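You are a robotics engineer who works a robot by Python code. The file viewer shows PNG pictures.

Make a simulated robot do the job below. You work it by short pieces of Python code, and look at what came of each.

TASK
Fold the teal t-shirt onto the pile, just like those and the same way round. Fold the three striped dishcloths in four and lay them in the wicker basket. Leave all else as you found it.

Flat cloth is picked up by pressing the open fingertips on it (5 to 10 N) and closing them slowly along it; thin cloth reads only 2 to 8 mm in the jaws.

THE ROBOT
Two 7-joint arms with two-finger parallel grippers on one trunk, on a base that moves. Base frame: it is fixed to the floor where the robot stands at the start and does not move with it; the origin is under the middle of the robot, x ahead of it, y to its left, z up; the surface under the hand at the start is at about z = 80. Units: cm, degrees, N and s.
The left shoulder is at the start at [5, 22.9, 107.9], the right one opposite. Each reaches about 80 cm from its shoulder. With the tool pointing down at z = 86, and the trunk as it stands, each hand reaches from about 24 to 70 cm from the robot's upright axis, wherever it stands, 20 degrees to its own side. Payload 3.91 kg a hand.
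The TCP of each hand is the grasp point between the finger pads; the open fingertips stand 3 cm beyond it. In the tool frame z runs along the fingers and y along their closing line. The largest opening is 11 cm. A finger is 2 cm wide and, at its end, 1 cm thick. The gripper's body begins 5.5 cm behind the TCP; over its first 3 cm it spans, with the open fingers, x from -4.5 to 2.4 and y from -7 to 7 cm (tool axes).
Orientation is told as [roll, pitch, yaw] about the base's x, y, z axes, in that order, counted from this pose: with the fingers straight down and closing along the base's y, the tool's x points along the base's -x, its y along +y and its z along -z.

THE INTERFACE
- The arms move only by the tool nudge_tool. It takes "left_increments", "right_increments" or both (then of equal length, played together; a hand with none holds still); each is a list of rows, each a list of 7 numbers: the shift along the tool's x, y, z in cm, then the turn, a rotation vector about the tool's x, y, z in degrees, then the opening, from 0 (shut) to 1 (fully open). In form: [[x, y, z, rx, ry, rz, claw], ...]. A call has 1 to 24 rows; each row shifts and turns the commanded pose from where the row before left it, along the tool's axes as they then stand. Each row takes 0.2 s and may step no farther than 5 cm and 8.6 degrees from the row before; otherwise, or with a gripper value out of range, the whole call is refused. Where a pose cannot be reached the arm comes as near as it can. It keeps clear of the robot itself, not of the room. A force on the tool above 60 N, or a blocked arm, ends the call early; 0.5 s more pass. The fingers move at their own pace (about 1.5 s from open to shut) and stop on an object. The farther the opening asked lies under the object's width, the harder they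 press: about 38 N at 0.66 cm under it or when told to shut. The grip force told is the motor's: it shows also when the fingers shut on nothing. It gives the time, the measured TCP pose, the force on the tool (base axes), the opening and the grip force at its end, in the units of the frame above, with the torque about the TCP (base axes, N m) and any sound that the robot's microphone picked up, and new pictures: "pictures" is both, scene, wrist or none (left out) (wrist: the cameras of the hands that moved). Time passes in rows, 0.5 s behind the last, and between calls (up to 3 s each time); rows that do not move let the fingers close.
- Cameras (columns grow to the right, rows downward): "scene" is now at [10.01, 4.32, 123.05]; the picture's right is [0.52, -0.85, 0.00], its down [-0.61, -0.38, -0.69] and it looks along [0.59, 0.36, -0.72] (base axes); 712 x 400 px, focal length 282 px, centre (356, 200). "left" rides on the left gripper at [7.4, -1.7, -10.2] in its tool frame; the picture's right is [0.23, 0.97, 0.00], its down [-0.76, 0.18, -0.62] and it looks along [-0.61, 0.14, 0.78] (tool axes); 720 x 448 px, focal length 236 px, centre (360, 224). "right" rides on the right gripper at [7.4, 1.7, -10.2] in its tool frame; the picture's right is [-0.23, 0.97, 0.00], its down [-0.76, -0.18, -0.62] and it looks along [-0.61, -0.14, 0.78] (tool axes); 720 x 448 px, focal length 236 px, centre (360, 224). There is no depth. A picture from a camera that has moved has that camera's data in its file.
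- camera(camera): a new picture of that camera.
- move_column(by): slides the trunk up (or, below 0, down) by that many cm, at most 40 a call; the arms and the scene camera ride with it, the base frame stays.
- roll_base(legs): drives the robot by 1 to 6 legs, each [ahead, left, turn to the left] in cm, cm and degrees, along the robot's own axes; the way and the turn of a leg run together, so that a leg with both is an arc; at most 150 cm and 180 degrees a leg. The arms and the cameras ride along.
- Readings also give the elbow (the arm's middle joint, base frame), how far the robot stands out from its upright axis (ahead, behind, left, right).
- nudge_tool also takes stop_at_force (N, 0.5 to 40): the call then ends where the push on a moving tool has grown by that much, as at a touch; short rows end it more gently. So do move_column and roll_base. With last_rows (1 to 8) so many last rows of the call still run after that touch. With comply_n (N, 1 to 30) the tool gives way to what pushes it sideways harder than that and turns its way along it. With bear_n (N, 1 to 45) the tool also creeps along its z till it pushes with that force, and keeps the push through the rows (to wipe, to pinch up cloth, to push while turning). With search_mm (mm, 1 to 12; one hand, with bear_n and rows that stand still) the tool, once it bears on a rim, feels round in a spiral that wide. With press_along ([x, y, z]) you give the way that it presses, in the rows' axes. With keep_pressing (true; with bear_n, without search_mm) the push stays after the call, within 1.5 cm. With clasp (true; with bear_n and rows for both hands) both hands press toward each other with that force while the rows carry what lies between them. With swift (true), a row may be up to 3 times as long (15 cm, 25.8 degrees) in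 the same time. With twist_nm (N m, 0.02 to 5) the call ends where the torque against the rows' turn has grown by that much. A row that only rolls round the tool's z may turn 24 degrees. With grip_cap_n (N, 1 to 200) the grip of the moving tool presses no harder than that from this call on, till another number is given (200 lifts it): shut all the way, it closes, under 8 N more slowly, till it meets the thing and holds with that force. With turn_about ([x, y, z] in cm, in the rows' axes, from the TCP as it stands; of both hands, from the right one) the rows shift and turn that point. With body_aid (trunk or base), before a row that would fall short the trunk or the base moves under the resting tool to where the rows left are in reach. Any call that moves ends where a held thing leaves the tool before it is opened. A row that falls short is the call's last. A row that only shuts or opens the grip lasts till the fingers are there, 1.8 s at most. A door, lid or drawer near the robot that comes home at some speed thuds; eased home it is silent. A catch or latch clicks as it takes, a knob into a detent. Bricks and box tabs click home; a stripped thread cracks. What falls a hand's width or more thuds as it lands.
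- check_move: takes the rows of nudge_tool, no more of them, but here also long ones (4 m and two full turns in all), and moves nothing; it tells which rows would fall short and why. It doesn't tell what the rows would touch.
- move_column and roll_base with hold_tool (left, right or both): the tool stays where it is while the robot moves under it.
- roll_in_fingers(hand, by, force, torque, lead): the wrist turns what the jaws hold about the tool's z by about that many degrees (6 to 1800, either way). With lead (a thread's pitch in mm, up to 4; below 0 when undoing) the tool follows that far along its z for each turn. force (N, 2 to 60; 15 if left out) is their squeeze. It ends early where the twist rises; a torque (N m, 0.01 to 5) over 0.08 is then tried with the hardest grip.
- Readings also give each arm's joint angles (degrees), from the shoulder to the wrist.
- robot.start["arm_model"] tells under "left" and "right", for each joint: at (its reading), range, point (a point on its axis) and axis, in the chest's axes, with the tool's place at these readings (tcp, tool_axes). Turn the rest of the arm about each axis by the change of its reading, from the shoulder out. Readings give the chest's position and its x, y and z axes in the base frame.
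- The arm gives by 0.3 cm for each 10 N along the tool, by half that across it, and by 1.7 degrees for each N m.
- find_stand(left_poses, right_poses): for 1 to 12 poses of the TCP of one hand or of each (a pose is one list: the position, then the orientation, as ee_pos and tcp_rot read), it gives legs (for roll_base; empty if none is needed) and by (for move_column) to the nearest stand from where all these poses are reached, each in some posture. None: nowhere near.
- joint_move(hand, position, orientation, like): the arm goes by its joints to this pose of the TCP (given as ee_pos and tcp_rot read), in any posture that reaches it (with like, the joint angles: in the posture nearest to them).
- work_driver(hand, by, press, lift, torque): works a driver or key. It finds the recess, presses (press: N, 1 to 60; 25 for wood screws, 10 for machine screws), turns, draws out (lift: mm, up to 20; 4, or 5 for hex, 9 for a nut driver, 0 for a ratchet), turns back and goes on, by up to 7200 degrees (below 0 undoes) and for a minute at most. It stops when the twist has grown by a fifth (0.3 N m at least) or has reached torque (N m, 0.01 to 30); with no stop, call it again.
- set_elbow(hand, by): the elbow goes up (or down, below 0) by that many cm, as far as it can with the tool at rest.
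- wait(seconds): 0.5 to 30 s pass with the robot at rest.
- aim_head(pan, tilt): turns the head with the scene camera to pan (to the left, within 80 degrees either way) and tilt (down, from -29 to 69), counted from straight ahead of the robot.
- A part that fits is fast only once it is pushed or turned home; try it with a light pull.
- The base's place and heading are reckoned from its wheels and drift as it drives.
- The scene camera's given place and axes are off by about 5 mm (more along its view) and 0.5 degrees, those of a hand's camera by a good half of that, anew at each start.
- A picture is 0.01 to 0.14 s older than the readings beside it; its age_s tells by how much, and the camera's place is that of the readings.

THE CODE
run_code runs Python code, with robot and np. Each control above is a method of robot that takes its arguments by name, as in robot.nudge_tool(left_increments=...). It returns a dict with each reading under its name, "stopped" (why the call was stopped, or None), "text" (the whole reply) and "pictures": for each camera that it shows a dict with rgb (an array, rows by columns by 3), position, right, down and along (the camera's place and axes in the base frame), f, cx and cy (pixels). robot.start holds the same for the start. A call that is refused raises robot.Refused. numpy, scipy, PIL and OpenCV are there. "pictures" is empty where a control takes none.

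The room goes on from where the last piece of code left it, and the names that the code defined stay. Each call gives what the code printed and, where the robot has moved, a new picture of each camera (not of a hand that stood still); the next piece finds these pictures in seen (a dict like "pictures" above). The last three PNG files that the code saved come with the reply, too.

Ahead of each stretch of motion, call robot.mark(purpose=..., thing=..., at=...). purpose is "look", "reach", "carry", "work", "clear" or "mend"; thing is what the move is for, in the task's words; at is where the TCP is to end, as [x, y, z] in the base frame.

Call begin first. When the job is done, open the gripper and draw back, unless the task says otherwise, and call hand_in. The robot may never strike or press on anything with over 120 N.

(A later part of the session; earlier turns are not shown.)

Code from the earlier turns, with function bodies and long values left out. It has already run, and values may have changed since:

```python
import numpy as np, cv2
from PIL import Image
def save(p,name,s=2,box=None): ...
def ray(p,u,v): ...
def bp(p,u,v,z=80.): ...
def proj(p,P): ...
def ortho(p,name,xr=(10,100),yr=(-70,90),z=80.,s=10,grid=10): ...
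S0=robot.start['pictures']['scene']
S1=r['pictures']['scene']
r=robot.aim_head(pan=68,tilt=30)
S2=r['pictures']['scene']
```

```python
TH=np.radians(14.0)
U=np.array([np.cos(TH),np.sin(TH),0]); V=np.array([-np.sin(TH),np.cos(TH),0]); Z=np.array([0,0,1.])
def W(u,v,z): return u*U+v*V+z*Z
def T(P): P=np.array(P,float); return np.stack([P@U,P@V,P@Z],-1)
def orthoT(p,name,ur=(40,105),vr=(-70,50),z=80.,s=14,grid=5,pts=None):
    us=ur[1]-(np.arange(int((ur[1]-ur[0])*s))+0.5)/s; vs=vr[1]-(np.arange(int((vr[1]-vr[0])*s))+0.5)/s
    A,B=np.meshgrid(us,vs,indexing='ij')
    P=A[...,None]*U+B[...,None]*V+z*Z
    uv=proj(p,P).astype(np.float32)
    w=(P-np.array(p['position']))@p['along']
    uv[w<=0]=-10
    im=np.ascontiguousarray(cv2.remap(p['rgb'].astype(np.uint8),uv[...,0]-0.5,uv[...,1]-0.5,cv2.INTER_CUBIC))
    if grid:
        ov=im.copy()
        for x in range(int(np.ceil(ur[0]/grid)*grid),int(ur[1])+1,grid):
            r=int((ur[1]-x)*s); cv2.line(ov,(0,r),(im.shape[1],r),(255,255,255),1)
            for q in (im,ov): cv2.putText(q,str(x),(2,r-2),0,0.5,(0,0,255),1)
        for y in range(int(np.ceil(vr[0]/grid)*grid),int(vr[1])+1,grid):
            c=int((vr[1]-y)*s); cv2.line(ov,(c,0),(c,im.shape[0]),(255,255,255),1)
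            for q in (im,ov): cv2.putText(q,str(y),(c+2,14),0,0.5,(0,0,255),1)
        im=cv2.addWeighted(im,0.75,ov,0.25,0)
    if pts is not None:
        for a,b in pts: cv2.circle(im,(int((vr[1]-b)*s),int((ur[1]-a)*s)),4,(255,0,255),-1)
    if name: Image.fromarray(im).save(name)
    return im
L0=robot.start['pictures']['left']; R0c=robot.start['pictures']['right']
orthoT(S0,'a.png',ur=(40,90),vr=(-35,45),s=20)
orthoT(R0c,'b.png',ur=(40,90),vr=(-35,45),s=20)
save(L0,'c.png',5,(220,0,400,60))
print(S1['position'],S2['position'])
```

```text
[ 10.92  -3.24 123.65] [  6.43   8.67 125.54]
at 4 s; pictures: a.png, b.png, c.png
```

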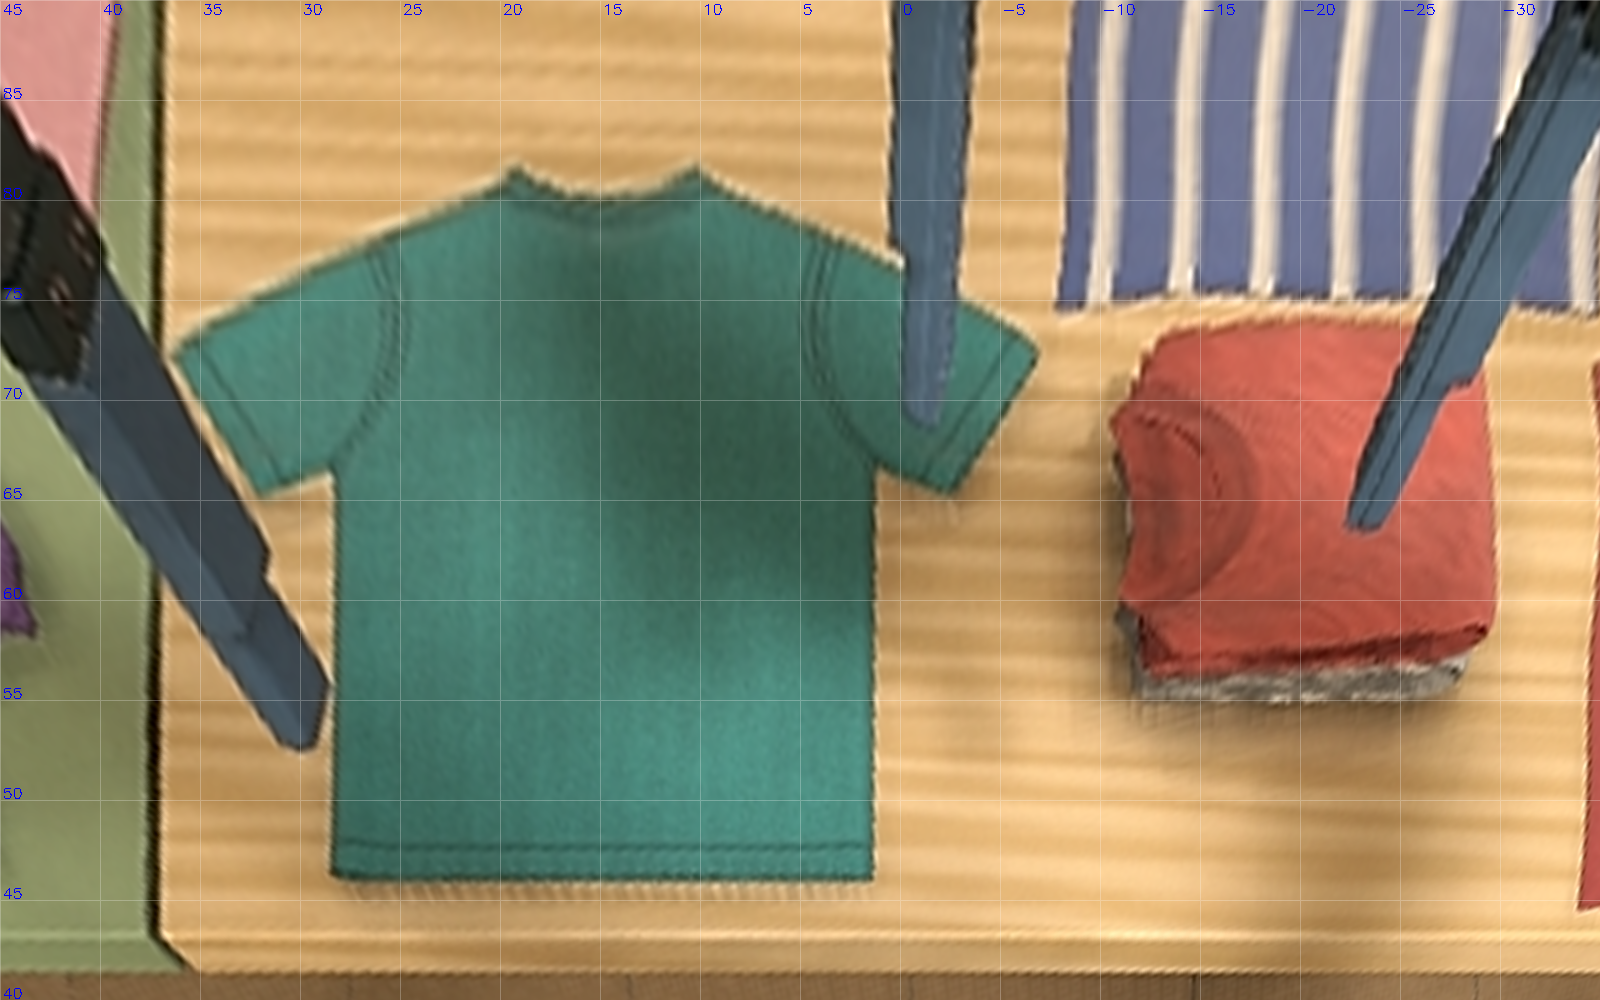

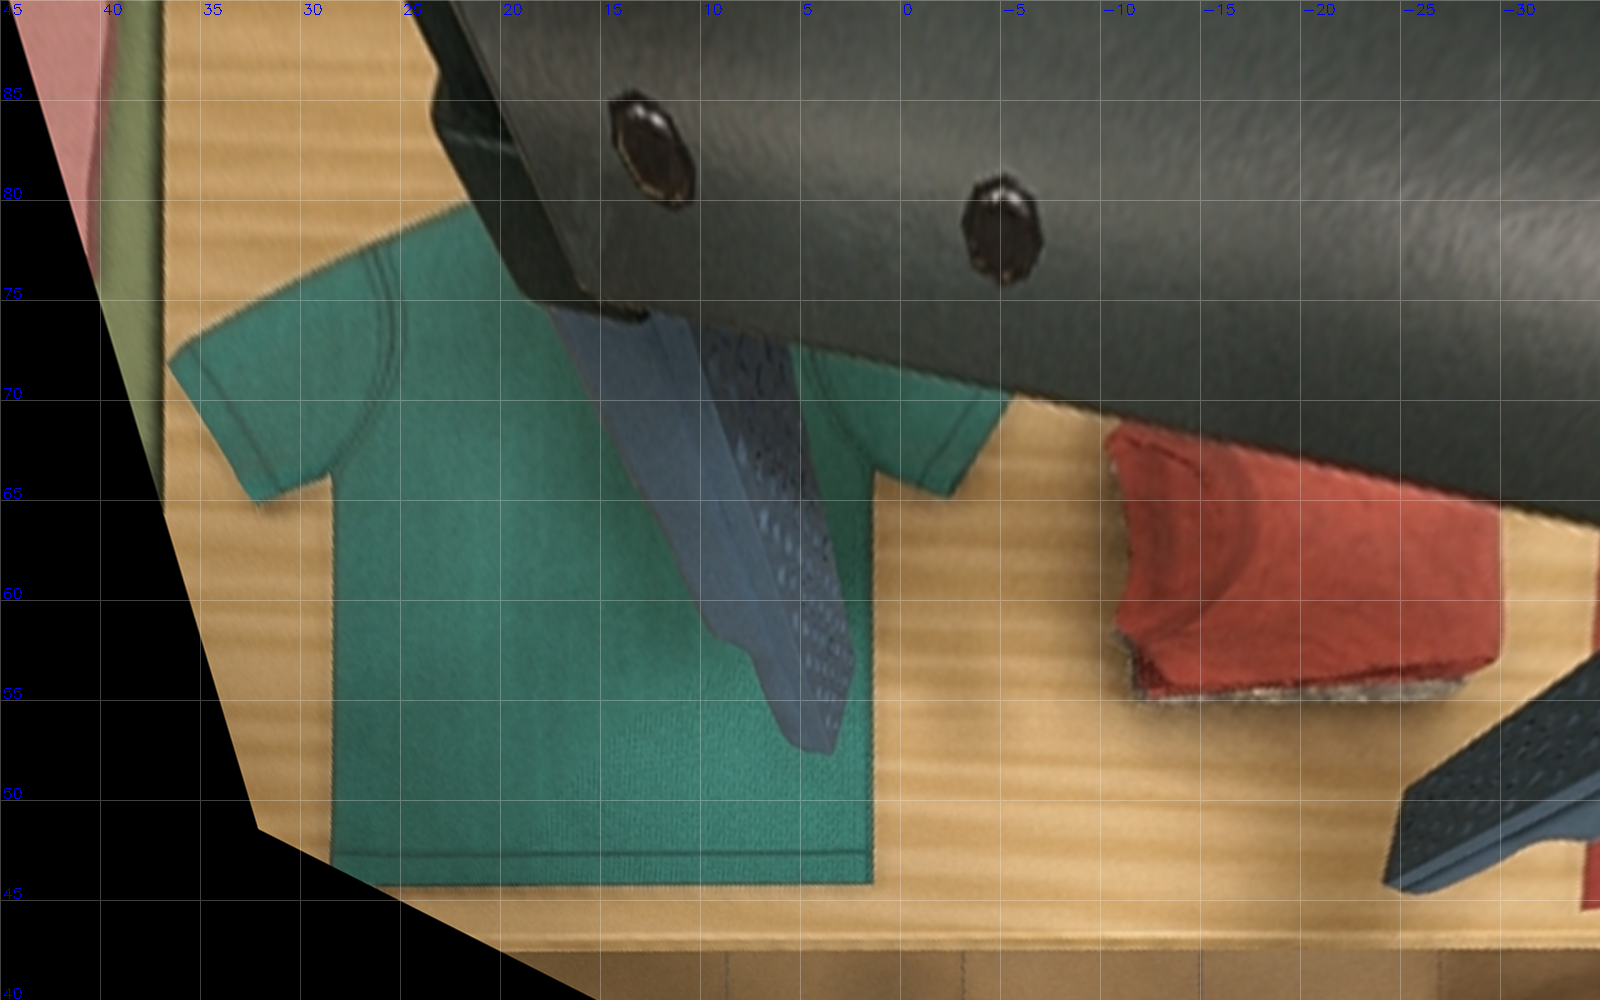

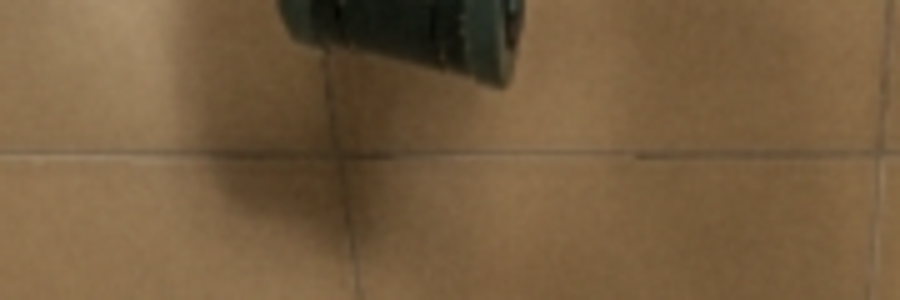

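```python
from scipy.spatial.transform import Rotation as Rot, Slerp
from scipy.interpolate import PchipInterpolator
RB=np.diag([-1.,1,-1])
def Rb(rpy): return Rot.from_euler('xyz',rpy,degrees=True).as_matrix()@RB
def rpy_of(R): return Rot.from_matrix(R@RB).as_euler('xyz',degrees=True)
def Rt(yaw=0,pitch=0,roll=0):
    # yaw about the vertical first, then lean about the table's axes (roll about u, pitch about v)
    return (Rot.from_euler('z',np.degrees(TH),degrees=True)*Rot.from_euler('y',pitch,degrees=True)*Rot.from_euler('x',roll,degrees=True)*Rot.from_euler('z',yaw,degrees=True)).as_matrix()@RB
ST=dict(r); OP={'left':1.0,'right':1.0}
def upd(r,show=True):
    global ST
    ST=r
    if show: brief(r)
    return r
def brief(r):
    print('t',r['time_s'],'stopped',r['stopped'])
    for h in('left','right'):
        e=rpy_of(Rot.from_euler('z',-TH).as_matrix()@Rb(r[h+'_tcp_rot']))
        print(' ',h,'uvz',np.round(T(r[h+'_ee_pos']),2),'rot',np.round(e,1),'F',np.round(T(r[h+'_force']),1),'w',r[h+'_gripper_width'],'gf',r[h+'_finger_force'],'elb',np.round(T(r[h+'_elbow']),0),'q',np.round(r[h+'_joint angles'],0))
    b=r['robot x, y, heading']; print('  base uv',np.round(T([b[0],b[1],0])[:2],1),'hd',b[2],'chest z',r['chest position'][2])
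    for l in r['text'].split('\n'):
        k=l.split(':')[0]
        if not(k.startswith('left_') or k.startswith('right_') or k in('time_s','trunk travel left (down, up)','robot x, y, heading','stands out','chest position','chest axes','head pan, tilt')): print('  >',l)
def cur(h): return np.array(ST[h+'_ee_pos'],float),Rb(ST[h+'_tcp_rot'])
def torows(h,samples,start=None):
    p,R=start if start is not None else cur(h); rows=[]
    for P,Q,o in samples:
        rows.append(list(map(float,list(R.T@(P-p))+list(Rot.from_matrix(R.T@Q).as_rotvec(degrees=True))+[np.clip(o,0,1)])))
        p,R=P,Q
    return rows
def curve(h,wps):
    p,R=cur(h); Ps=[p];Rs=[R];Os=[OP[h]]
    for w in wps:
        Ps.append(W(*w[0]) if w[0] is not None else Ps[-1]); Rs.append(w[1] if len(w)>1 and w[1] is not None else Rs[-1]); Os.append(w[2]/11 if len(w)>2 and w[2] is not None else Os[-1])
    d=[max(np.linalg.norm(Ps[i+1]-Ps[i]),np.degrees(Rot.from_matrix(Rs[i].T@Rs[i+1]).magnitude())*5/8.6,1e-3) for i in range(len(Ps)-1)]
    return np.array(Ps),Rs,np.array(Os),np.r_[0,np.cumsum(d)]
def ease(n,a=0.2):
    t=(np.arange(n)+0.5)/n; v=np.minimum(1,np.minimum(t,1-t)/a+0.15); s=np.cumsum(v); return s/s[-1]
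def plan(left=None,right=None,step=3.6,n=None,sync=False):
    C={h:curve(h,w) for h,w in(('left',left),('right',right)) if w}
    if sync:
        s=np.r_[0,np.cumsum(np.max([np.diff(c[3]) for c in C.values()],0))]
        C={h:c[:3]+(s,) for h,c in C.items()}
    L=max(c[3][-1] for c in C.values())
    n=n or max(2,int(np.ceil(L/step/0.85)))
    while True:
        out={}
        for h,(Ps,Rs,Os,s) in C.items():
            q=np.clip(ease(n)*s[-1],0,s[-1])
            P=PchipInterpolator(s,Ps)(q); Q=Slerp(s,Rot.from_matrix(np.array(Rs)))(q).as_matrix(); O=np.interp(q,s,Os)
            out[h]=torows(h,list(zip(P,Q,O)))
        if all(np.linalg.norm(x[:3])<4.95 and np.linalg.norm(x[3:6])<8.5 for rr in out.values() for x in rr): return out
        n+=1
def run(rows,show=True,**kw):
    n=len(next(iter(rows.values()))); k=int(np.ceil(n/24)); m=int(np.ceil(n/k))
    for i in range(0,n,m):
        r=robot.nudge_tool(**{h+'_increments':rr[i:i+m] for h,rr in rows.items()},**kw)
        for h,rr in rows.items(): OP[h]=rr[i:i+m][-1][6]
        upd(r,False)
        if r['stopped']: break
    if show: brief(r)
    return r
def chk(rows):
    n=len(next(iter(rows.values()))); k=int(np.ceil(n/24))
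    if k>1:
        o={}
        for h,rr in rows.items():
            o[h]=[]
            for i in range(0,n,k):
                R=np.eye(3);p=np.zeros(3)
                for x in rr[i:i+k]:
                    p=p+R@np.array(x[:3]); R=R@Rot.from_rotvec(x[3:6],degrees=True).as_matrix()
                o[h].append(list(map(float,list(p)+list(Rot.from_matrix(R).as_rotvec(degrees=True))+[x[6]])))
        rows=o
    r=robot.check_move(**{h+'_increments':rr for h,rr in rows.items()}); print('rows',n,'|',r['text']); return r
def go(left=None,right=None,step=3.6,n=None,sync=False,show=True,**kw): return run(plan(left,right,step,n,sync),show,**kw)
def leg_to(u,v,hd):
    b=ST['robot x, y, heading']; d=W(u,v,0)[:2]-np.array(b[:2]); dt=np.radians(hd-b[2]); a=np.radians(b[2])+dt/2
    k=1 if abs(dt)<1e-4 else (dt/2)/np.sin(dt/2)
    return [float(k*(d[0]*np.cos(a)+d[1]*np.sin(a))),float(k*(-d[0]*np.sin(a)+d[1]*np.cos(a))),float(np.degrees(dt))]
def mark(purpose,thing,uvz): robot.mark(purpose=purpose,thing=thing,at=[float(x) for x in np.round(W(*uvz),1)])
def cam(c='scene'): return robot.camera(camera=c)['pictures'][c]
print(leg_to(17.5,15,14))
mark('reach','teal t-shirt',(46.5,44.5,103))
r=upd(robot.roll_base(legs=[leg_to(17.5,15,14)]))
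r=upd(robot.aim_head(pan=0,tilt=52))
S=r['pictures']['scene']; orthoT(S,'a.png',ur=(40,90),vr=(-35,45),s=20)
```

```text
[15.814044400911714, 17.059857268629184, 13.8]
t 6.1 stopped None
  left uvz [ 47.06  44.33 103.12] rot [-0.4 -0.3 -0.7] F [-0.2  0.1 -0.3] w 10.99 gf 0.1 elb [ 25.  65. 123.] q [   2.  117.   20.  132.  -56.   86. -134.]
  right uvz [ 59.33  18.92 103.06] rot [ 0.1  0.1 -0.2] F [ 0.2  0.1 -0.1] w 10.99 gf 0.0 elb [ 52. -10. 119.] q [ 111.    7.  -90.   86.  -69.   94. -101.]
  base uv [17.9 14.6] hd 13.5 chest z 107.91
t 7.9 stopped None
  left uvz [ 47.08  44.35 103.13] rot [-0.4 -0.3 -0.7] F [-0.1 -0.1 -0.3] w 10.99 gf 0.1 elb [ 25.  65. 123.] q [   2.  117.   20.  132.  -56.   86. -134.]
  right uvz [ 59.35  18.93 103.06] rot [ 0.1  0.1 -0.2] F [0.1 0.2 0.2] w 10.99 gf 0.1 elb [ 52. -10. 119.] q [ 111.    7.  -90.   86.  -69.   94. -101.]
  base uv [17.9 14.7] hd 13.5 chest z 107.91
at 8 s; pictures: scene, right, left, a.png
```

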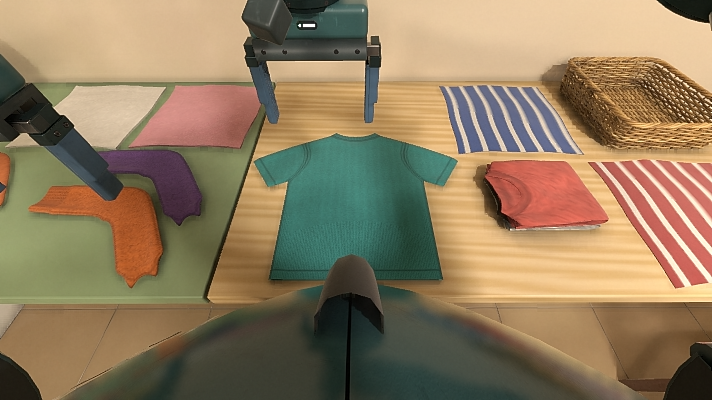

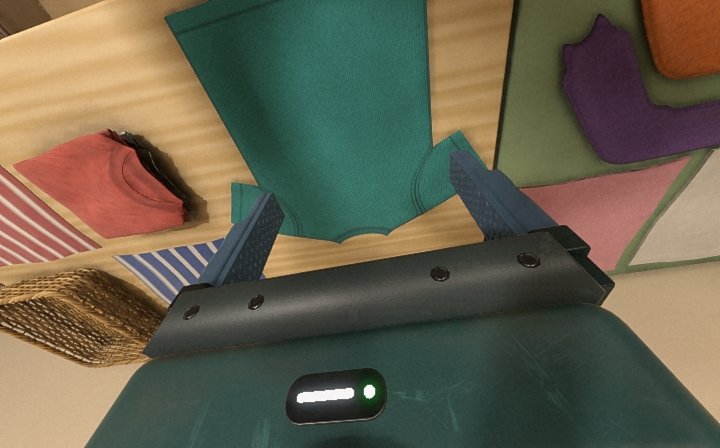

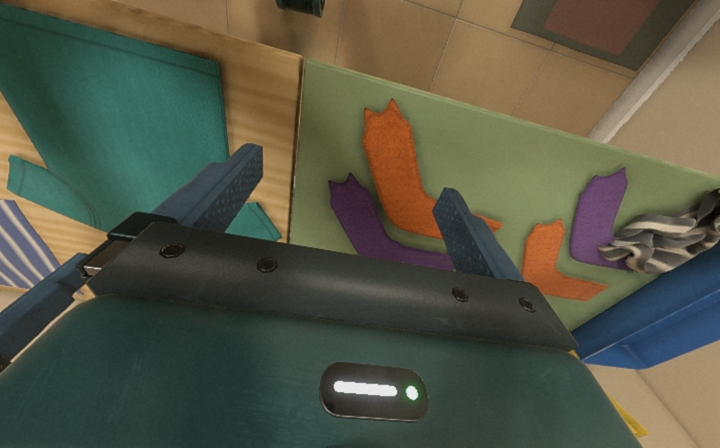

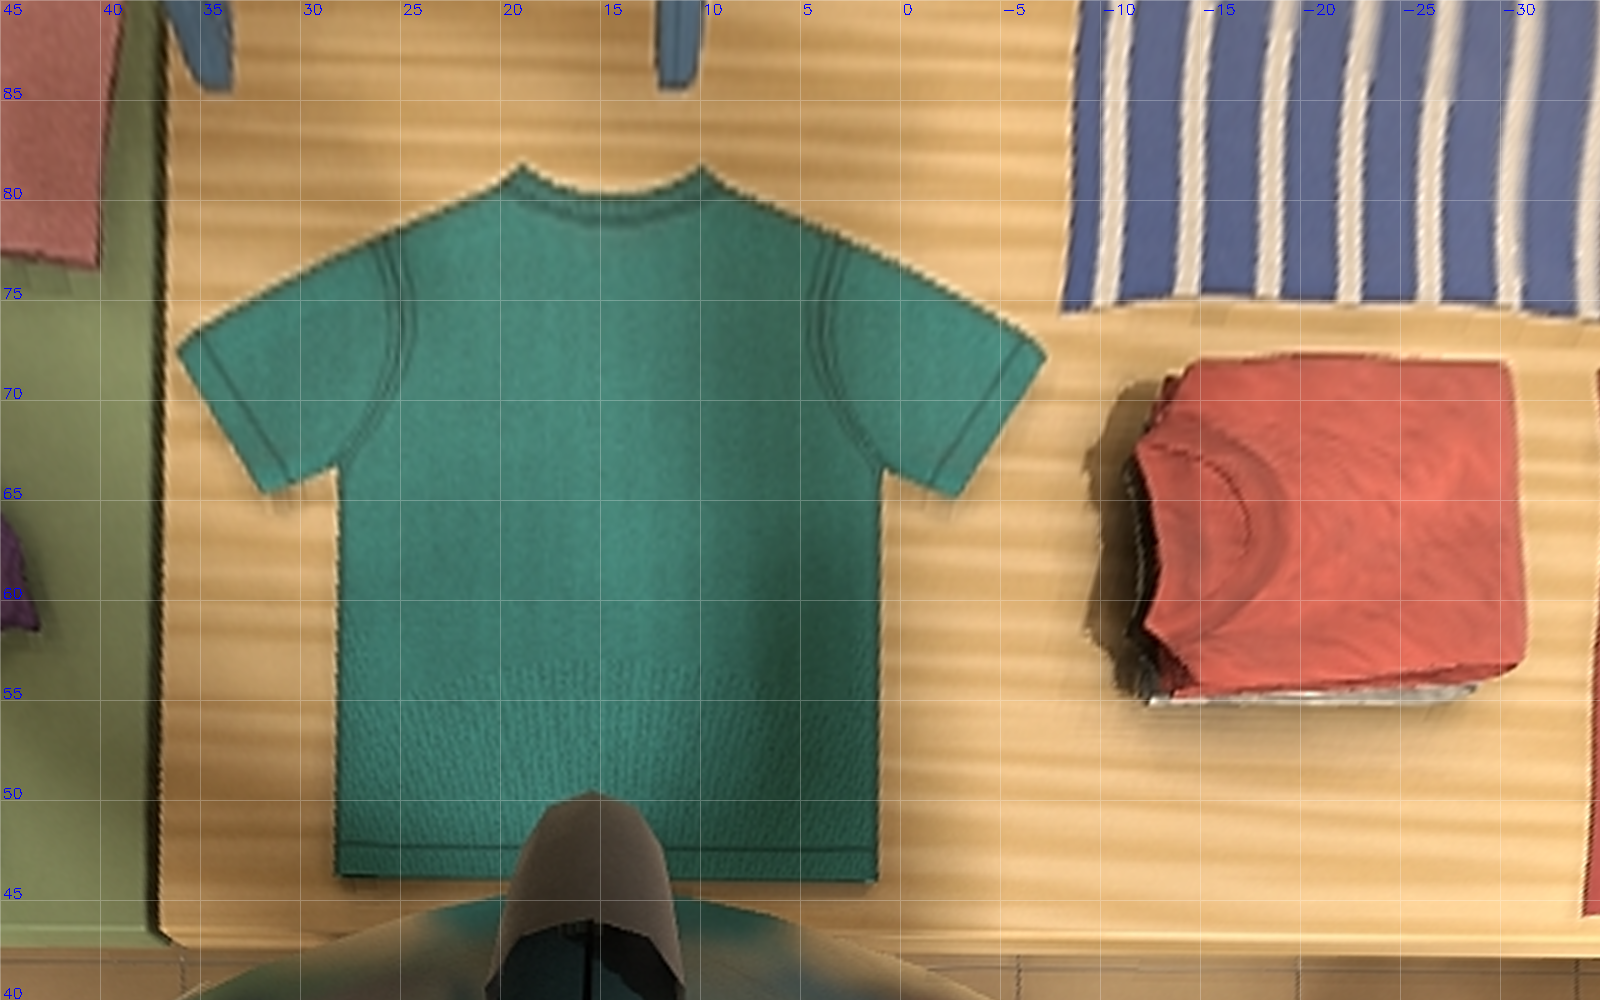

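```python
save(seen['right'],'a.png',7,(0,110,220,250))
orthoT(seen['right'],'b.png',ur=(40,90),vr=(-35,45),s=20)
orthoT(seen['left'],'c.png',ur=(40,90),vr=(-5,130),s=12)
```

```text
at 8 s; pictures: a.png, b.png, c.png
```

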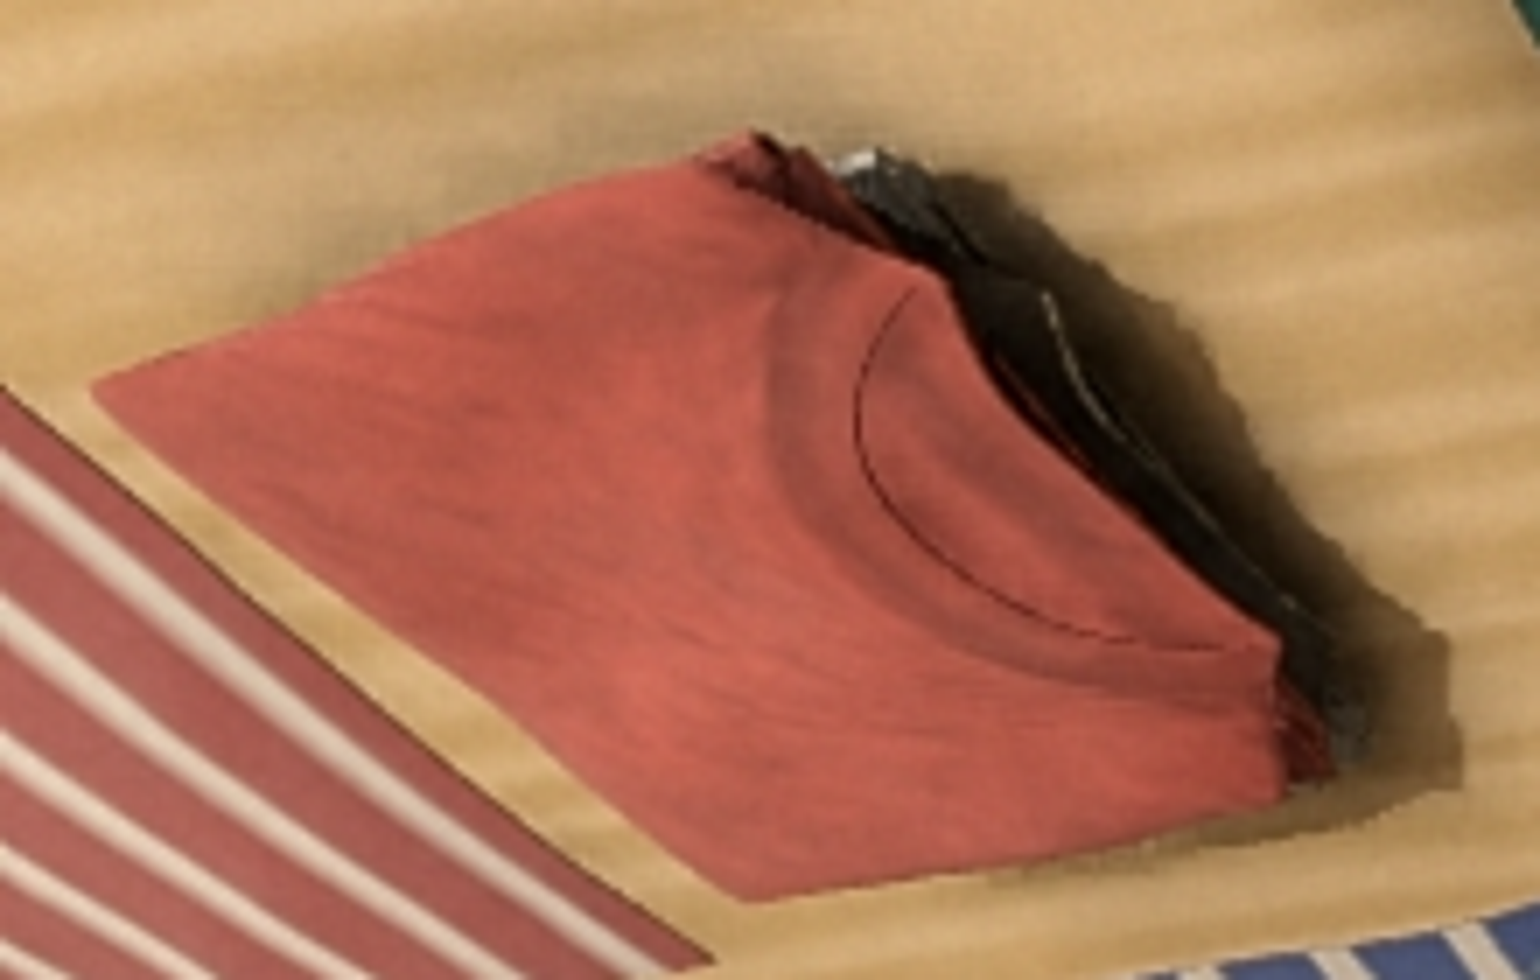

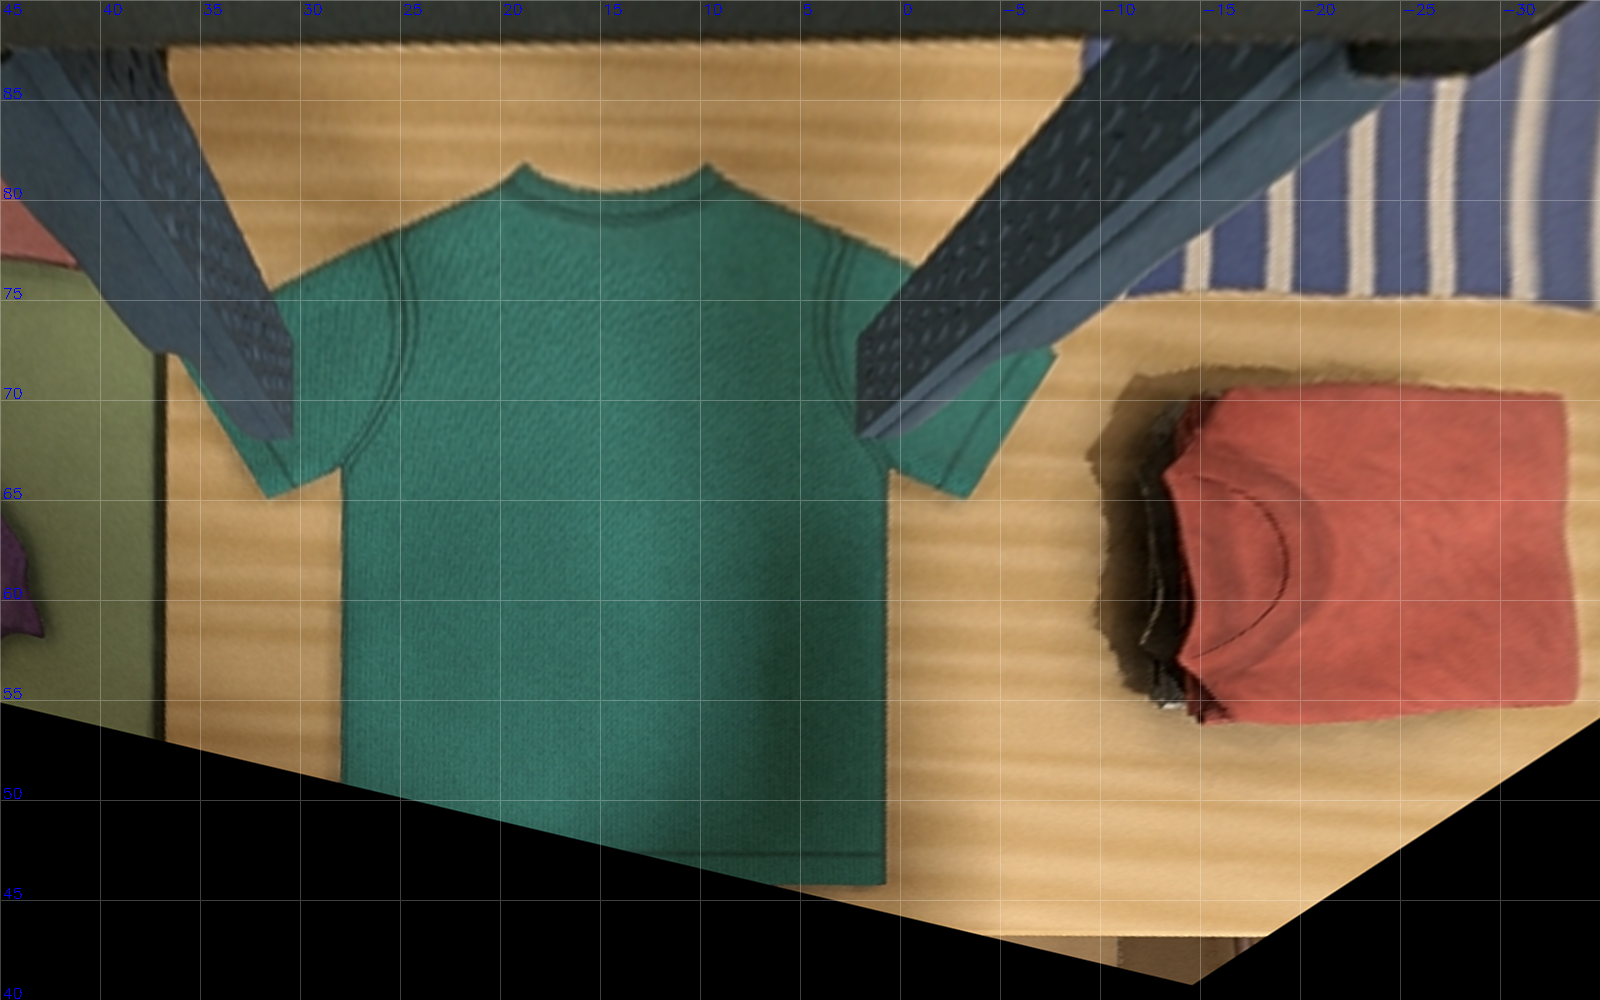

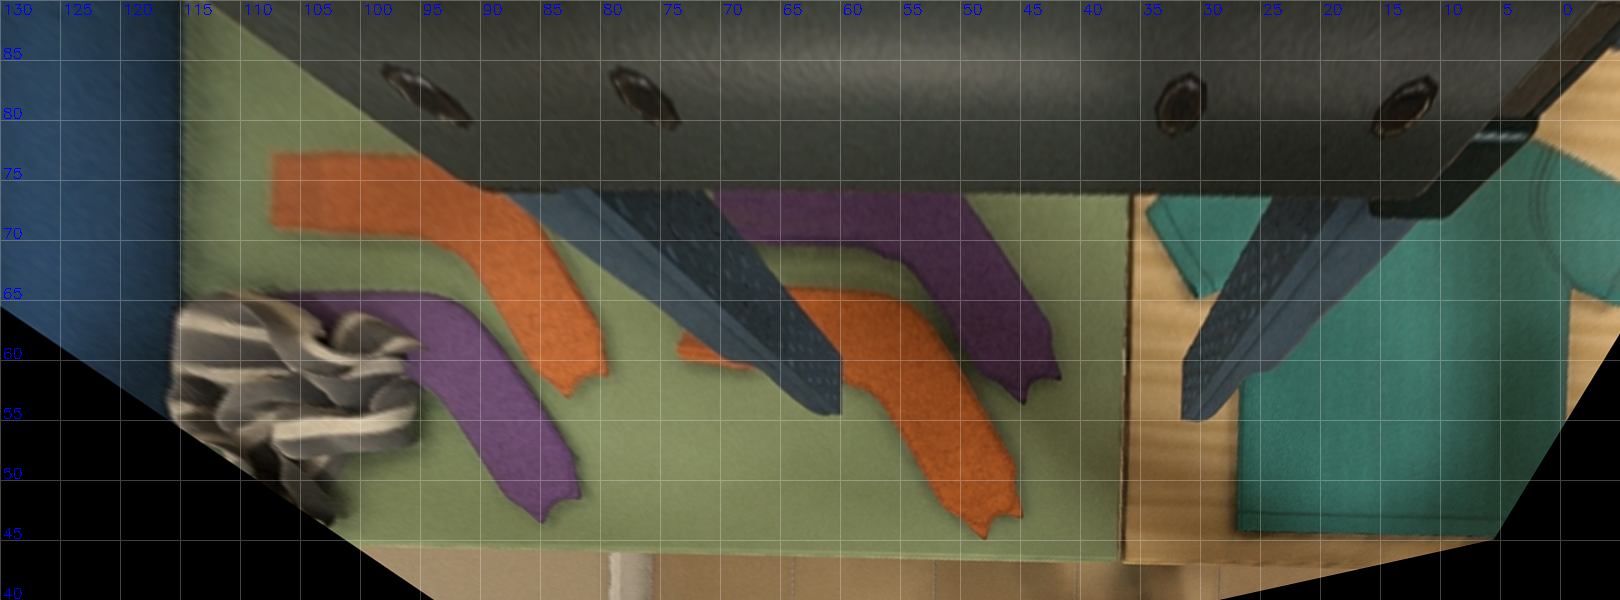

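```python
def tcp(tip,R): return tuple(np.array(tip,float)-3*T(R[:,2]))
def tip(h):
    p,R=cur(h); return T(p+3*R[:,2])
rows=plan(left=[((63,41,99),Rt(0),7),((71.8,33,88),Rt(0),3.5),((71.8,32.8,85),Rt(0),3.5)],
          right=[((51,20,98),Rt(-45),7),((48.5,26.3,88),Rt(-90),3.5),((48.5,26.8,85),Rt(-90),3.5)])
c=chk(rows); print(c.keys())
```

```text
rows 19 | left hand would fall short: row 15, 16, 17, 18 (row 15: joint 1, 2 at its end (1 is at the shoulder); short by 1.3 cm and 0.0 degrees; another posture of the arm reaches the last pose; with body_aid the robot looks for a place from which the rows are in reach)
dict_keys(['stopped', 'text', 'left hand would fall short', 'pictures'])
at 8 s; pictures: scene
```

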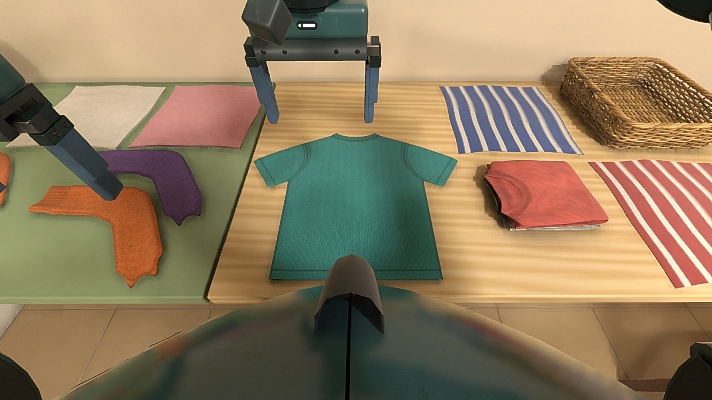

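```python
from scipy.optimize import least_squares
AM=robot.start['arm_model']
def fk(h,q):
    m=AM[h]; R=np.eye(3); t=np.zeros(3); pts=[]
    for i in range(7):
        a=np.array(m['axis'][i]); a=a/np.linalg.norm(a); p=np.array(m['point'][i])
        pts.append(R@p+t)
        Ri=Rot.from_rotvec(a*np.radians(q[i]-m['at'][i])).as_matrix()
        t=R@(p-Ri@p)+t; R=R@Ri
    return R@np.array(m['tcp'])+t, R@np.array(m['tool_axes']).T, np.array(pts)
def chest(): return np.array(ST['chest position']),np.array(ST['chest axes']).T
def ik(h,P,R,q0,wq=0.01,ch=None):
    c,A=ch or chest(); p=A.T@(P-c); Q=A.T@R; rg=np.array(AM[h]['range'])
    def f(q):
        a,B,_=fk(h,q); return np.r_[a-p,Rot.from_matrix(B.T@Q).as_rotvec()*30,wq*(q-q0)]
    s=least_squares(f,np.clip(q0,rg[:,0]+3.1,rg[:,1]-3.1),bounds=(rg[:,0]+3,rg[:,1]-3))
    return s.x,np.linalg.norm(s.fun[:6]),T(c+A@fk(h,s.x)[2][3])
for q0 in([80,25,70,60,-100,80,100],[80,25,70,60,70,-80,0],[80,25,70,60,70,90,100],[80,25,70,60,-110,-90,-60]):
    print('seed',q0)
    for P,R in(((71.8,32.8,85),Rt(0)),((71.8,13,84),Rt(0,0,15)),((48.5,2,84),Rt(90)),((48.5,12,84),Rt(90,0,-45)),((79,19,84),Rt(90))):
        q,e,el=ik('left',W(*P),R,np.array(q0,float)); print('  ',np.round(q),round(e,2),np.round(el))
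```

```text
seed [80, 25, 70, 60, -100, 80, 100]
   [  52.    7.   -6.   61. -161.  112.  169.] 12.75 [49. 41. 91.]
   [  83.  -18.  -26.    5. -161.   96.  169.] 20.1 [ 52.  27. 106.]
   [  50.  -12.  -66.   90.   47. -112.  169.] 4.69 [47. 30. 89.]
   [  29.   27.  -50.  129. -120.   77.  -17.] 0.04 [38. 50. 84.]
   [  66.  -20.    3.   37.  -11. -104.  105.] 0.09 [51. 27. 98.]
seed [80, 25, 70, 60, 70, -80, 0]
   [  58.   24.  -44.   81.   54. -112.   38.] 0.05 [49. 49. 94.]
   [  69.  -11.  -57.   49.   39. -112.   47.] 0.07 [52. 30. 98.]
   [  50.  -12.  -66.   90.   47. -112.  169.] 4.69 [47. 30. 89.]
   [   3.  -11.  -21.  129.   35. -112.  132.] 0.07 [27. 31. 78.]
   [  65.  -20.    3.   38.  -11. -104.  105.] 0.04 [51. 27. 98.]
seed [80, 25, 70, 60, 70, 90, 100]
   [110. -20. 144.  64.  49.  67. 157.] 5.7 [ 51.  28. 117.]
   [ 93. -20. 144.  21.  40.  83. 169.] 18.31 [ 53.  28. 108.]
   [126. -20. 144. 141.  89.  73. 167.] 38.85 [ 48.  28. 124.]
   [112. -20. 144. 131.  92.  98. 169.] 20.63 [ 51.  28. 117.]
   [106. -20. 144.  89. 109.  53. 169.] 28.22 [ 52.  28. 115.]
seed [80, 25, 70, 60, -110, -90, -60]
   [  50.  -20.   21.   72.  -32. -112.  -14.] 4.51 [47. 28. 90.]
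   [  68.  -12.  -56.   48.   37. -112.   46.] 0.31 [51. 30. 98.]
   [126. -20. 144. 141. -91. -73. -13.] 38.84 [ 48.  28. 124.]
   [112. -20. 144. 131. -88. -98. -11.] 20.62 [ 51.  28. 117.]
   [  86.  -20.  107.    5. -108.  -86.  106.] 1.82 [ 53.  29. 105.]
at 8 s; pictures: none, as the robot has not moved
```

```python
rng=np.random.default_rng(0)
def sols(h,P,R,n=40):
    rg=np.array(AM[h]['range']); out=[]
    for i in range(n):
        q,e,el=ik(h,W(*P),R,rng.uniform(rg[:,0],rg[:,1]),wq=0.001)
        if e<0.2: out.append((q,el))
    out.sort(key=lambda x:-x[1][2]); return out
for P,R in(((71.8,32.8,85),Rt(0)),((48.5,2,84),Rt(90))):
    print(P)
    for q,el in sols('left',P,R,50): print('  ',np.round(q),np.round(el))
```

```text
(71.8, 32.8, 85)
   [ 117.   20. -144.   81.  128.  -56.   37.] [ 50.  47. 120.]
   [ 110.   27. -130.   81.  115.  -64.   43.] [ 51.  50. 116.]
   [  99.   32. -112.   81.  -79.   75. -133.] [ 50.  53. 112.]
   [  99.   32. -111.   81.  100.  -75.   47.] [ 50.  53. 111.]
   [  96.   33. -107.   81.  -82.   77. -133.] [ 50.  53. 110.]
   [  96.   33. -106.   81.  -83.   78. -133.] [ 50.  53. 110.]
   [  92.   34. -100.   81.   93.  -81.   47.] [ 50.  53. 108.]
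   [  85.   34.  -90.   81.  -93.   87. -133.] [ 50.  53. 106.]
   [ 83.  34. -86.  81.  84. -89.  47.] [ 50.  53. 105.]
   [  76.   33.  -75.   81. -103.   95. -134.] [ 50.  53. 102.]
   [  63.   28.  -54.   81.   62. -107.   42.] [49. 51. 96.]
   [  62.   28.  -53.   81. -119.  107. -139.] [49. 51. 96.]
   [  59.   25.  -45.   81.   55. -111.   39.] [49. 49. 94.]
   [  58.   24.  -44.   81.   54. -112.   38.] [49. 49. 94.]
   [  58.   24.  -44.   81.   54. -112.   38.] [49. 49. 94.]
   [  58.   24.  -44.   81.   54. -112.   38.] [49. 49. 94.]
(48.5, 2, 84)
   [ 121.  -20. -123.   95.  -55.   49.    3.] [ 48.  25. 122.]
   [ 121.  -20. -123.   95.  -55.   49.    3.] [ 48.  25. 122.]
   [ 121.  -20. -123.   95.  -55.   49.    3.] [ 48.  25. 122.]
   [ 120.  -19. -122.   95.  -57.   50.    4.] [ 49.  26. 121.]
   [ 115.  -16. -118.   95.  -64.   55.    8.] [ 50.  27. 119.]
   [ 114.  -16. -117.   95.  -66.   57.    8.] [ 50.  27. 119.]
   [ 109.  -14. -114.   95.  -71.   61.   10.] [ 51.  28. 117.]
   [ 100.  -10. -107.   95.   98.  -71. -167.] [ 53.  30. 112.]
   [  99.  -10. -106.   95.  -82.   71.   13.] [ 53.  30. 112.]
   [  93.   -8. -101.   95.  -88.   78.   14.] [ 54.  31. 109.]
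   [  81.   -7.  -91.   95.   81.  -91. -167.] [ 53.  32. 103.]
   [  74.   -7.  -86.   95. -105.   97.   12.] [ 53.  32. 100.]
   [  73.   -7.  -85.   95. -106.   98.   11.] [52. 32. 99.]
   [  73.   -7.  -85.   95. -106.   98.   11.] [52. 32. 99.]
   [  72.   -7.  -84.   95.   73.  -99. -169.] [52. 32. 99.]
   [  59.  -10.  -74.   95. -121.  112.    5.] [49. 30. 93.]
at 8 s; pictures: none, as the robot has not moved
```

```python
q0=np.array(ST['left_joint angles']); 
qt,e,el=ik('left',W(71,33.5,93),Rt(0),np.array([112,28,-120,81,-70,68,-133.]))
print(qt,e,el)
c,A=chest()
for s in np.linspace(0,1,11):
    p,R,pts=fk('left',q0+(qt-q0)*s); print(round(s,1),np.round(T(c+A@p),1),np.round(T(A@R[:,2]),2),np.round(T(c+A@pts[3])))
```

```text
[ 114.7652818    31.88924532 -121.01418362   83.81453125  -66.73292821
   76.21537535 -136.13409284] 0.002282844663522115 [ 48.58394628  52.49752913 118.38009919]
0.0 [ 47.1  44.4 103.1] [ 0.01 -0.01 -1.  ] [ 25.  65. 123.]
0.1 [ 48.9  46.8 102.5] [ 0.05 -0.19 -0.98] [ 23.  67. 118.]
0.2 [ 50.9  47.9 100.9] [ 0.07 -0.35 -0.93] [ 23.  68. 113.]
0.3 [53.2 47.5 98.7] [ 0.07 -0.49 -0.87] [ 25.  69. 109.]
0.4 [55.9 45.4 96.5] [ 0.04 -0.58 -0.81] [ 28.  68. 106.]
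0.5 [58.6 42.  94.5] [-0.02 -0.63 -0.78] [ 32.  67. 104.]
0.6 [60.9 38.  93. ] [-0.09 -0.62 -0.78] [ 37.  65. 104.]
0.7 [63.  34.4 91.8] [-0.14 -0.55 -0.83] [ 42.  63. 105.]
0.8 [65.1 32.  91. ] [-0.15 -0.41 -0.9 ] [ 45.  60. 109.]
0.9 [67.7 31.6 91.1] [-0.11 -0.23 -0.97] [ 48.  56. 113.]
1.0 [71.  33.5 93. ] [ 0.  0. -1.] [ 49.  52. 118.]
at 8 s; pictures: none, as the robot has not moved
```

```python
def jm(h,P,R,like,show=True):
    return upd(robot.joint_move(hand=h,position=[float(x) for x in W(*P)],orientation=[float(x) for x in rpy_of(R)],like=[float(x) for x in like]),show)
mark('reach','teal t-shirt, left sleeve and hem corner',(71.8,32.8,85))
jm('left',(71,33.5,93),Rt(0),qt)
rows=plan(left=[((71.8,32.5,85),Rt(0),3.5)],
          right=[((51,21,97),Rt(-45),6),((48.5,26.3,88),Rt(-90),3.5),((48.5,26.8,85),Rt(-90),3.5)])
c=chk(rows)
if 'short' not in c['text'] or 'no row' in c['text'].lower(): run(rows)
```

```text
t 12.5 stopped None
  left uvz [71.05 33.51 92.99] rot [-0.2  0.1 -0. ] F [-0.3 -0.  -0.1] w 10.99 gf 0.0 elb [ 49.  53. 118.] q [ 113.   33. -118.   84.  -69.   78. -136.]
  right uvz [ 59.35  18.93 103.08] rot [ 0.1  0.  -0.2] F [ 0.2 -0.3  0. ] w 10.99 gf 0.0 elb [ 52. -10. 119.] q [ 112.    7.  -90.   86.  -69.   94. -101.]
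  base uv [17.9 14.7] hd 13.5 chest z 107.83
rows 19 | every row is in reach
t 16.7 stopped None
  left uvz [71.87 32.58 85.  ] rot [ 0.2  0.  -0.1] F [-0.1  0.1 -0.2] w 3.63 gf 0.0 elb [ 51.  51. 114.] q [ 104.   30. -120.   81.  -74.   70. -134.]
  right uvz [48.53 26.78 85.03] rot [  0.   -0.1 -89.9] F [ 0.2 -0.   0.3] w 3.44 gf 0.0 elb [ 52.  -0. 117.] q [ 108.  -11. -111.   97.  -74.   64.   11.]
  base uv [17.9 14.7] hd 13.5 chest z 107.92
  > left joints allow a turn about the tool's z of: [40.0, -310.0]
  > right joints allow a turn about the tool's z of: [150.0, -180.0]
at 17 s; pictures: scene, right, left
```

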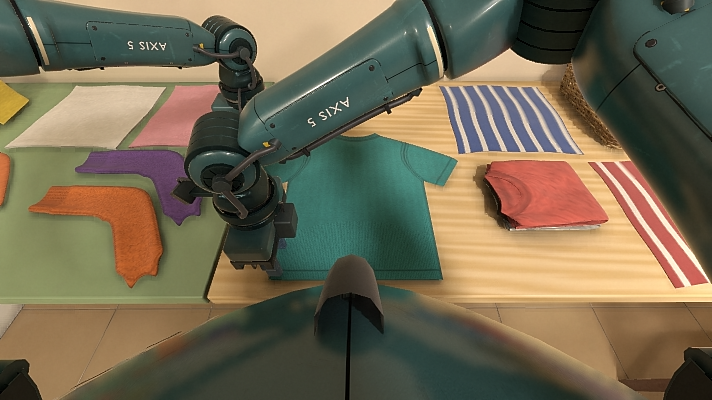

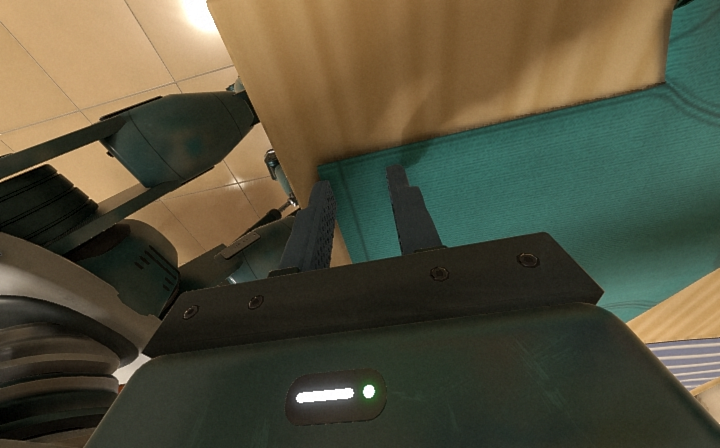

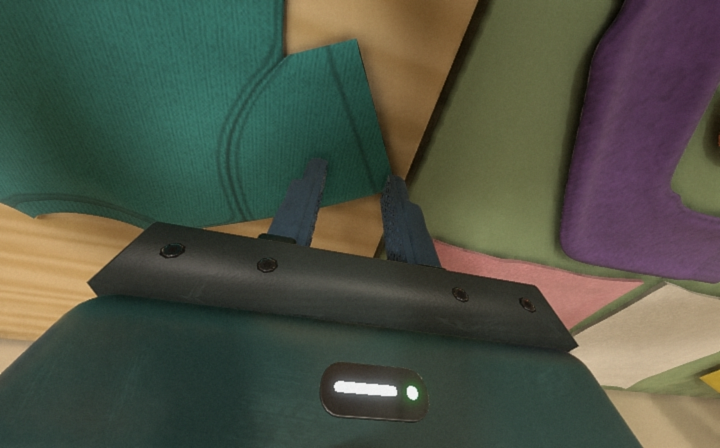

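```python
def foot(h,name=None,z=80.2,half=12,s=30,p=None):
    p=p or seen[h]; c=tip(h); ur=(c[0]-half,c[0]+half); vr=(c[1]-half,c[1]+half)
    im=orthoT(p,None,ur=ur,vr=vr,z=z,s=s,grid=2)
    P,R=cur(h); w=ST[h+'_gripper_width']
    for sg in(1,-1):
        q=[T(P+R@np.array([x,sg*y,3])) for x,y in((-1,w/2),(1,w/2),(1,w/2+1),(-1,w/2+1))]
        cv2.polylines(im,[np.array([[(vr[1]-a[1])*s,(ur[1]-a[0])*s] for a in q],np.int32)],True,(255,255,0),1)
    if name: Image.fromarray(im).save(name)
    return im
def both(name='a.png',**k): Image.fromarray(np.hstack([foot('left',**k)[:719,:719],foot('right',**k)[:719,:719]])).save(name)
both()
```

```text
at 17 s; pictures: a.png
```

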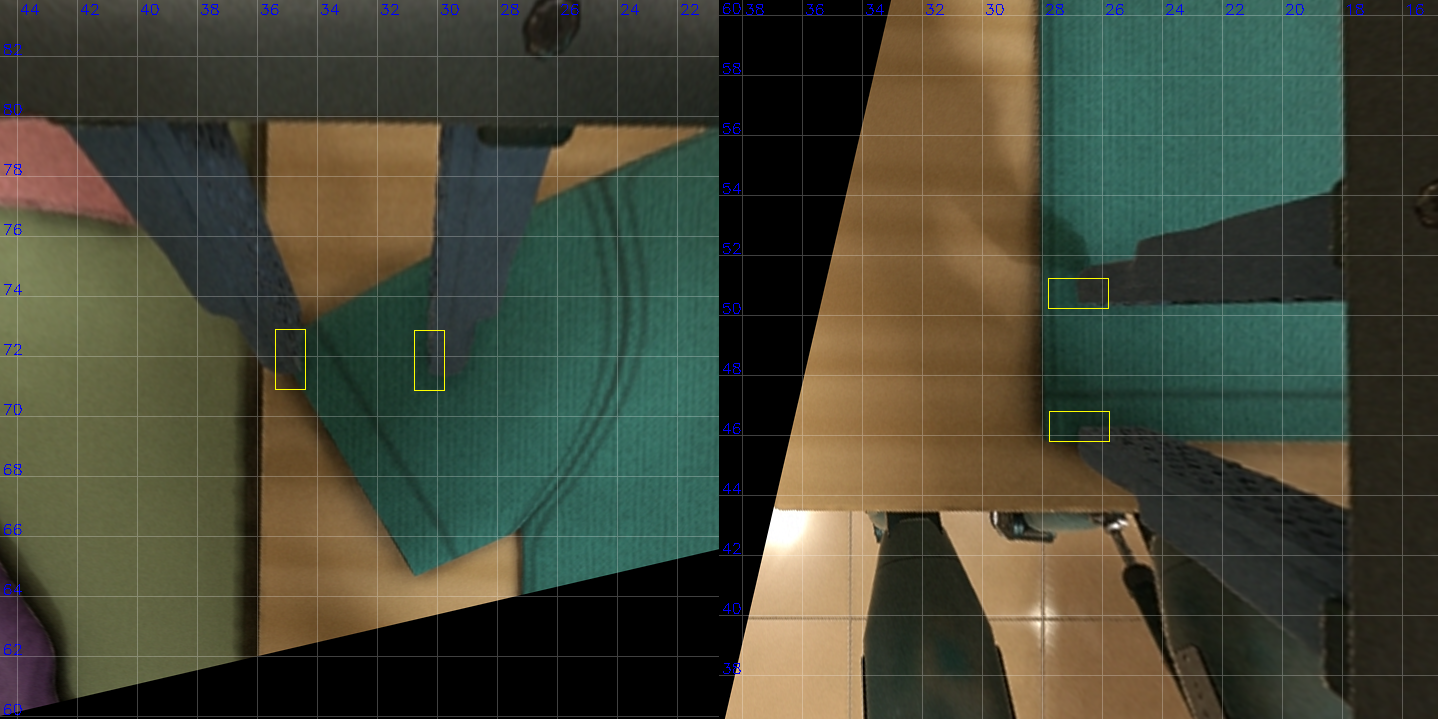

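```python
def press(tg,F=7,n=8,dz=0.6,show=True,**kw):
    rows={}
    for h,uv in tg.items():
        p,R=cur(h); t=T(p); P=W(uv[0],uv[1],t[2]-dz) if uv is not None else p-dz*Z
        rows[h]=torows(h,[(p+(P-p)*min(1,(i+1)/2),R,OP[h]) for i in range(n)])
    return run(rows,show,bear_n=F,**kw)
mark('reach','teal t-shirt, left sleeve and hem corner',(71.5,31.8,83))
r=press({'left':(71.5,31.8),'right':(48.7,26.8)})
both()
```

```text
t 18.4 stopped None
  left uvz [71.49 31.73 83.21] rot [ 0.  -0.2 -0.2] F [-1.1  0.2  7.6] w 3.4 gf 0.1 elb [ 51.  51. 113.] q [ 102.   29. -120.   81.  -75.   68. -133.]
  right uvz [48.64 26.81 83.32] rot [ -0.1   0.  -89.8] F [ 0.9 -1.4  8.2] w 3.44 gf 0.0 elb [ 52.   0. 116.] q [ 106.  -12. -113.   96.  -75.   63.   11.]
  base uv [17.9 14.7] hd 13.5 chest z 107.92
  > left joints allow a turn about the tool's z of: [40.0, -310.0]
  > right joints allow a turn about the tool's z of: [160.0, -180.0]
at 18 s; pictures: scene, right, left, a.png
```

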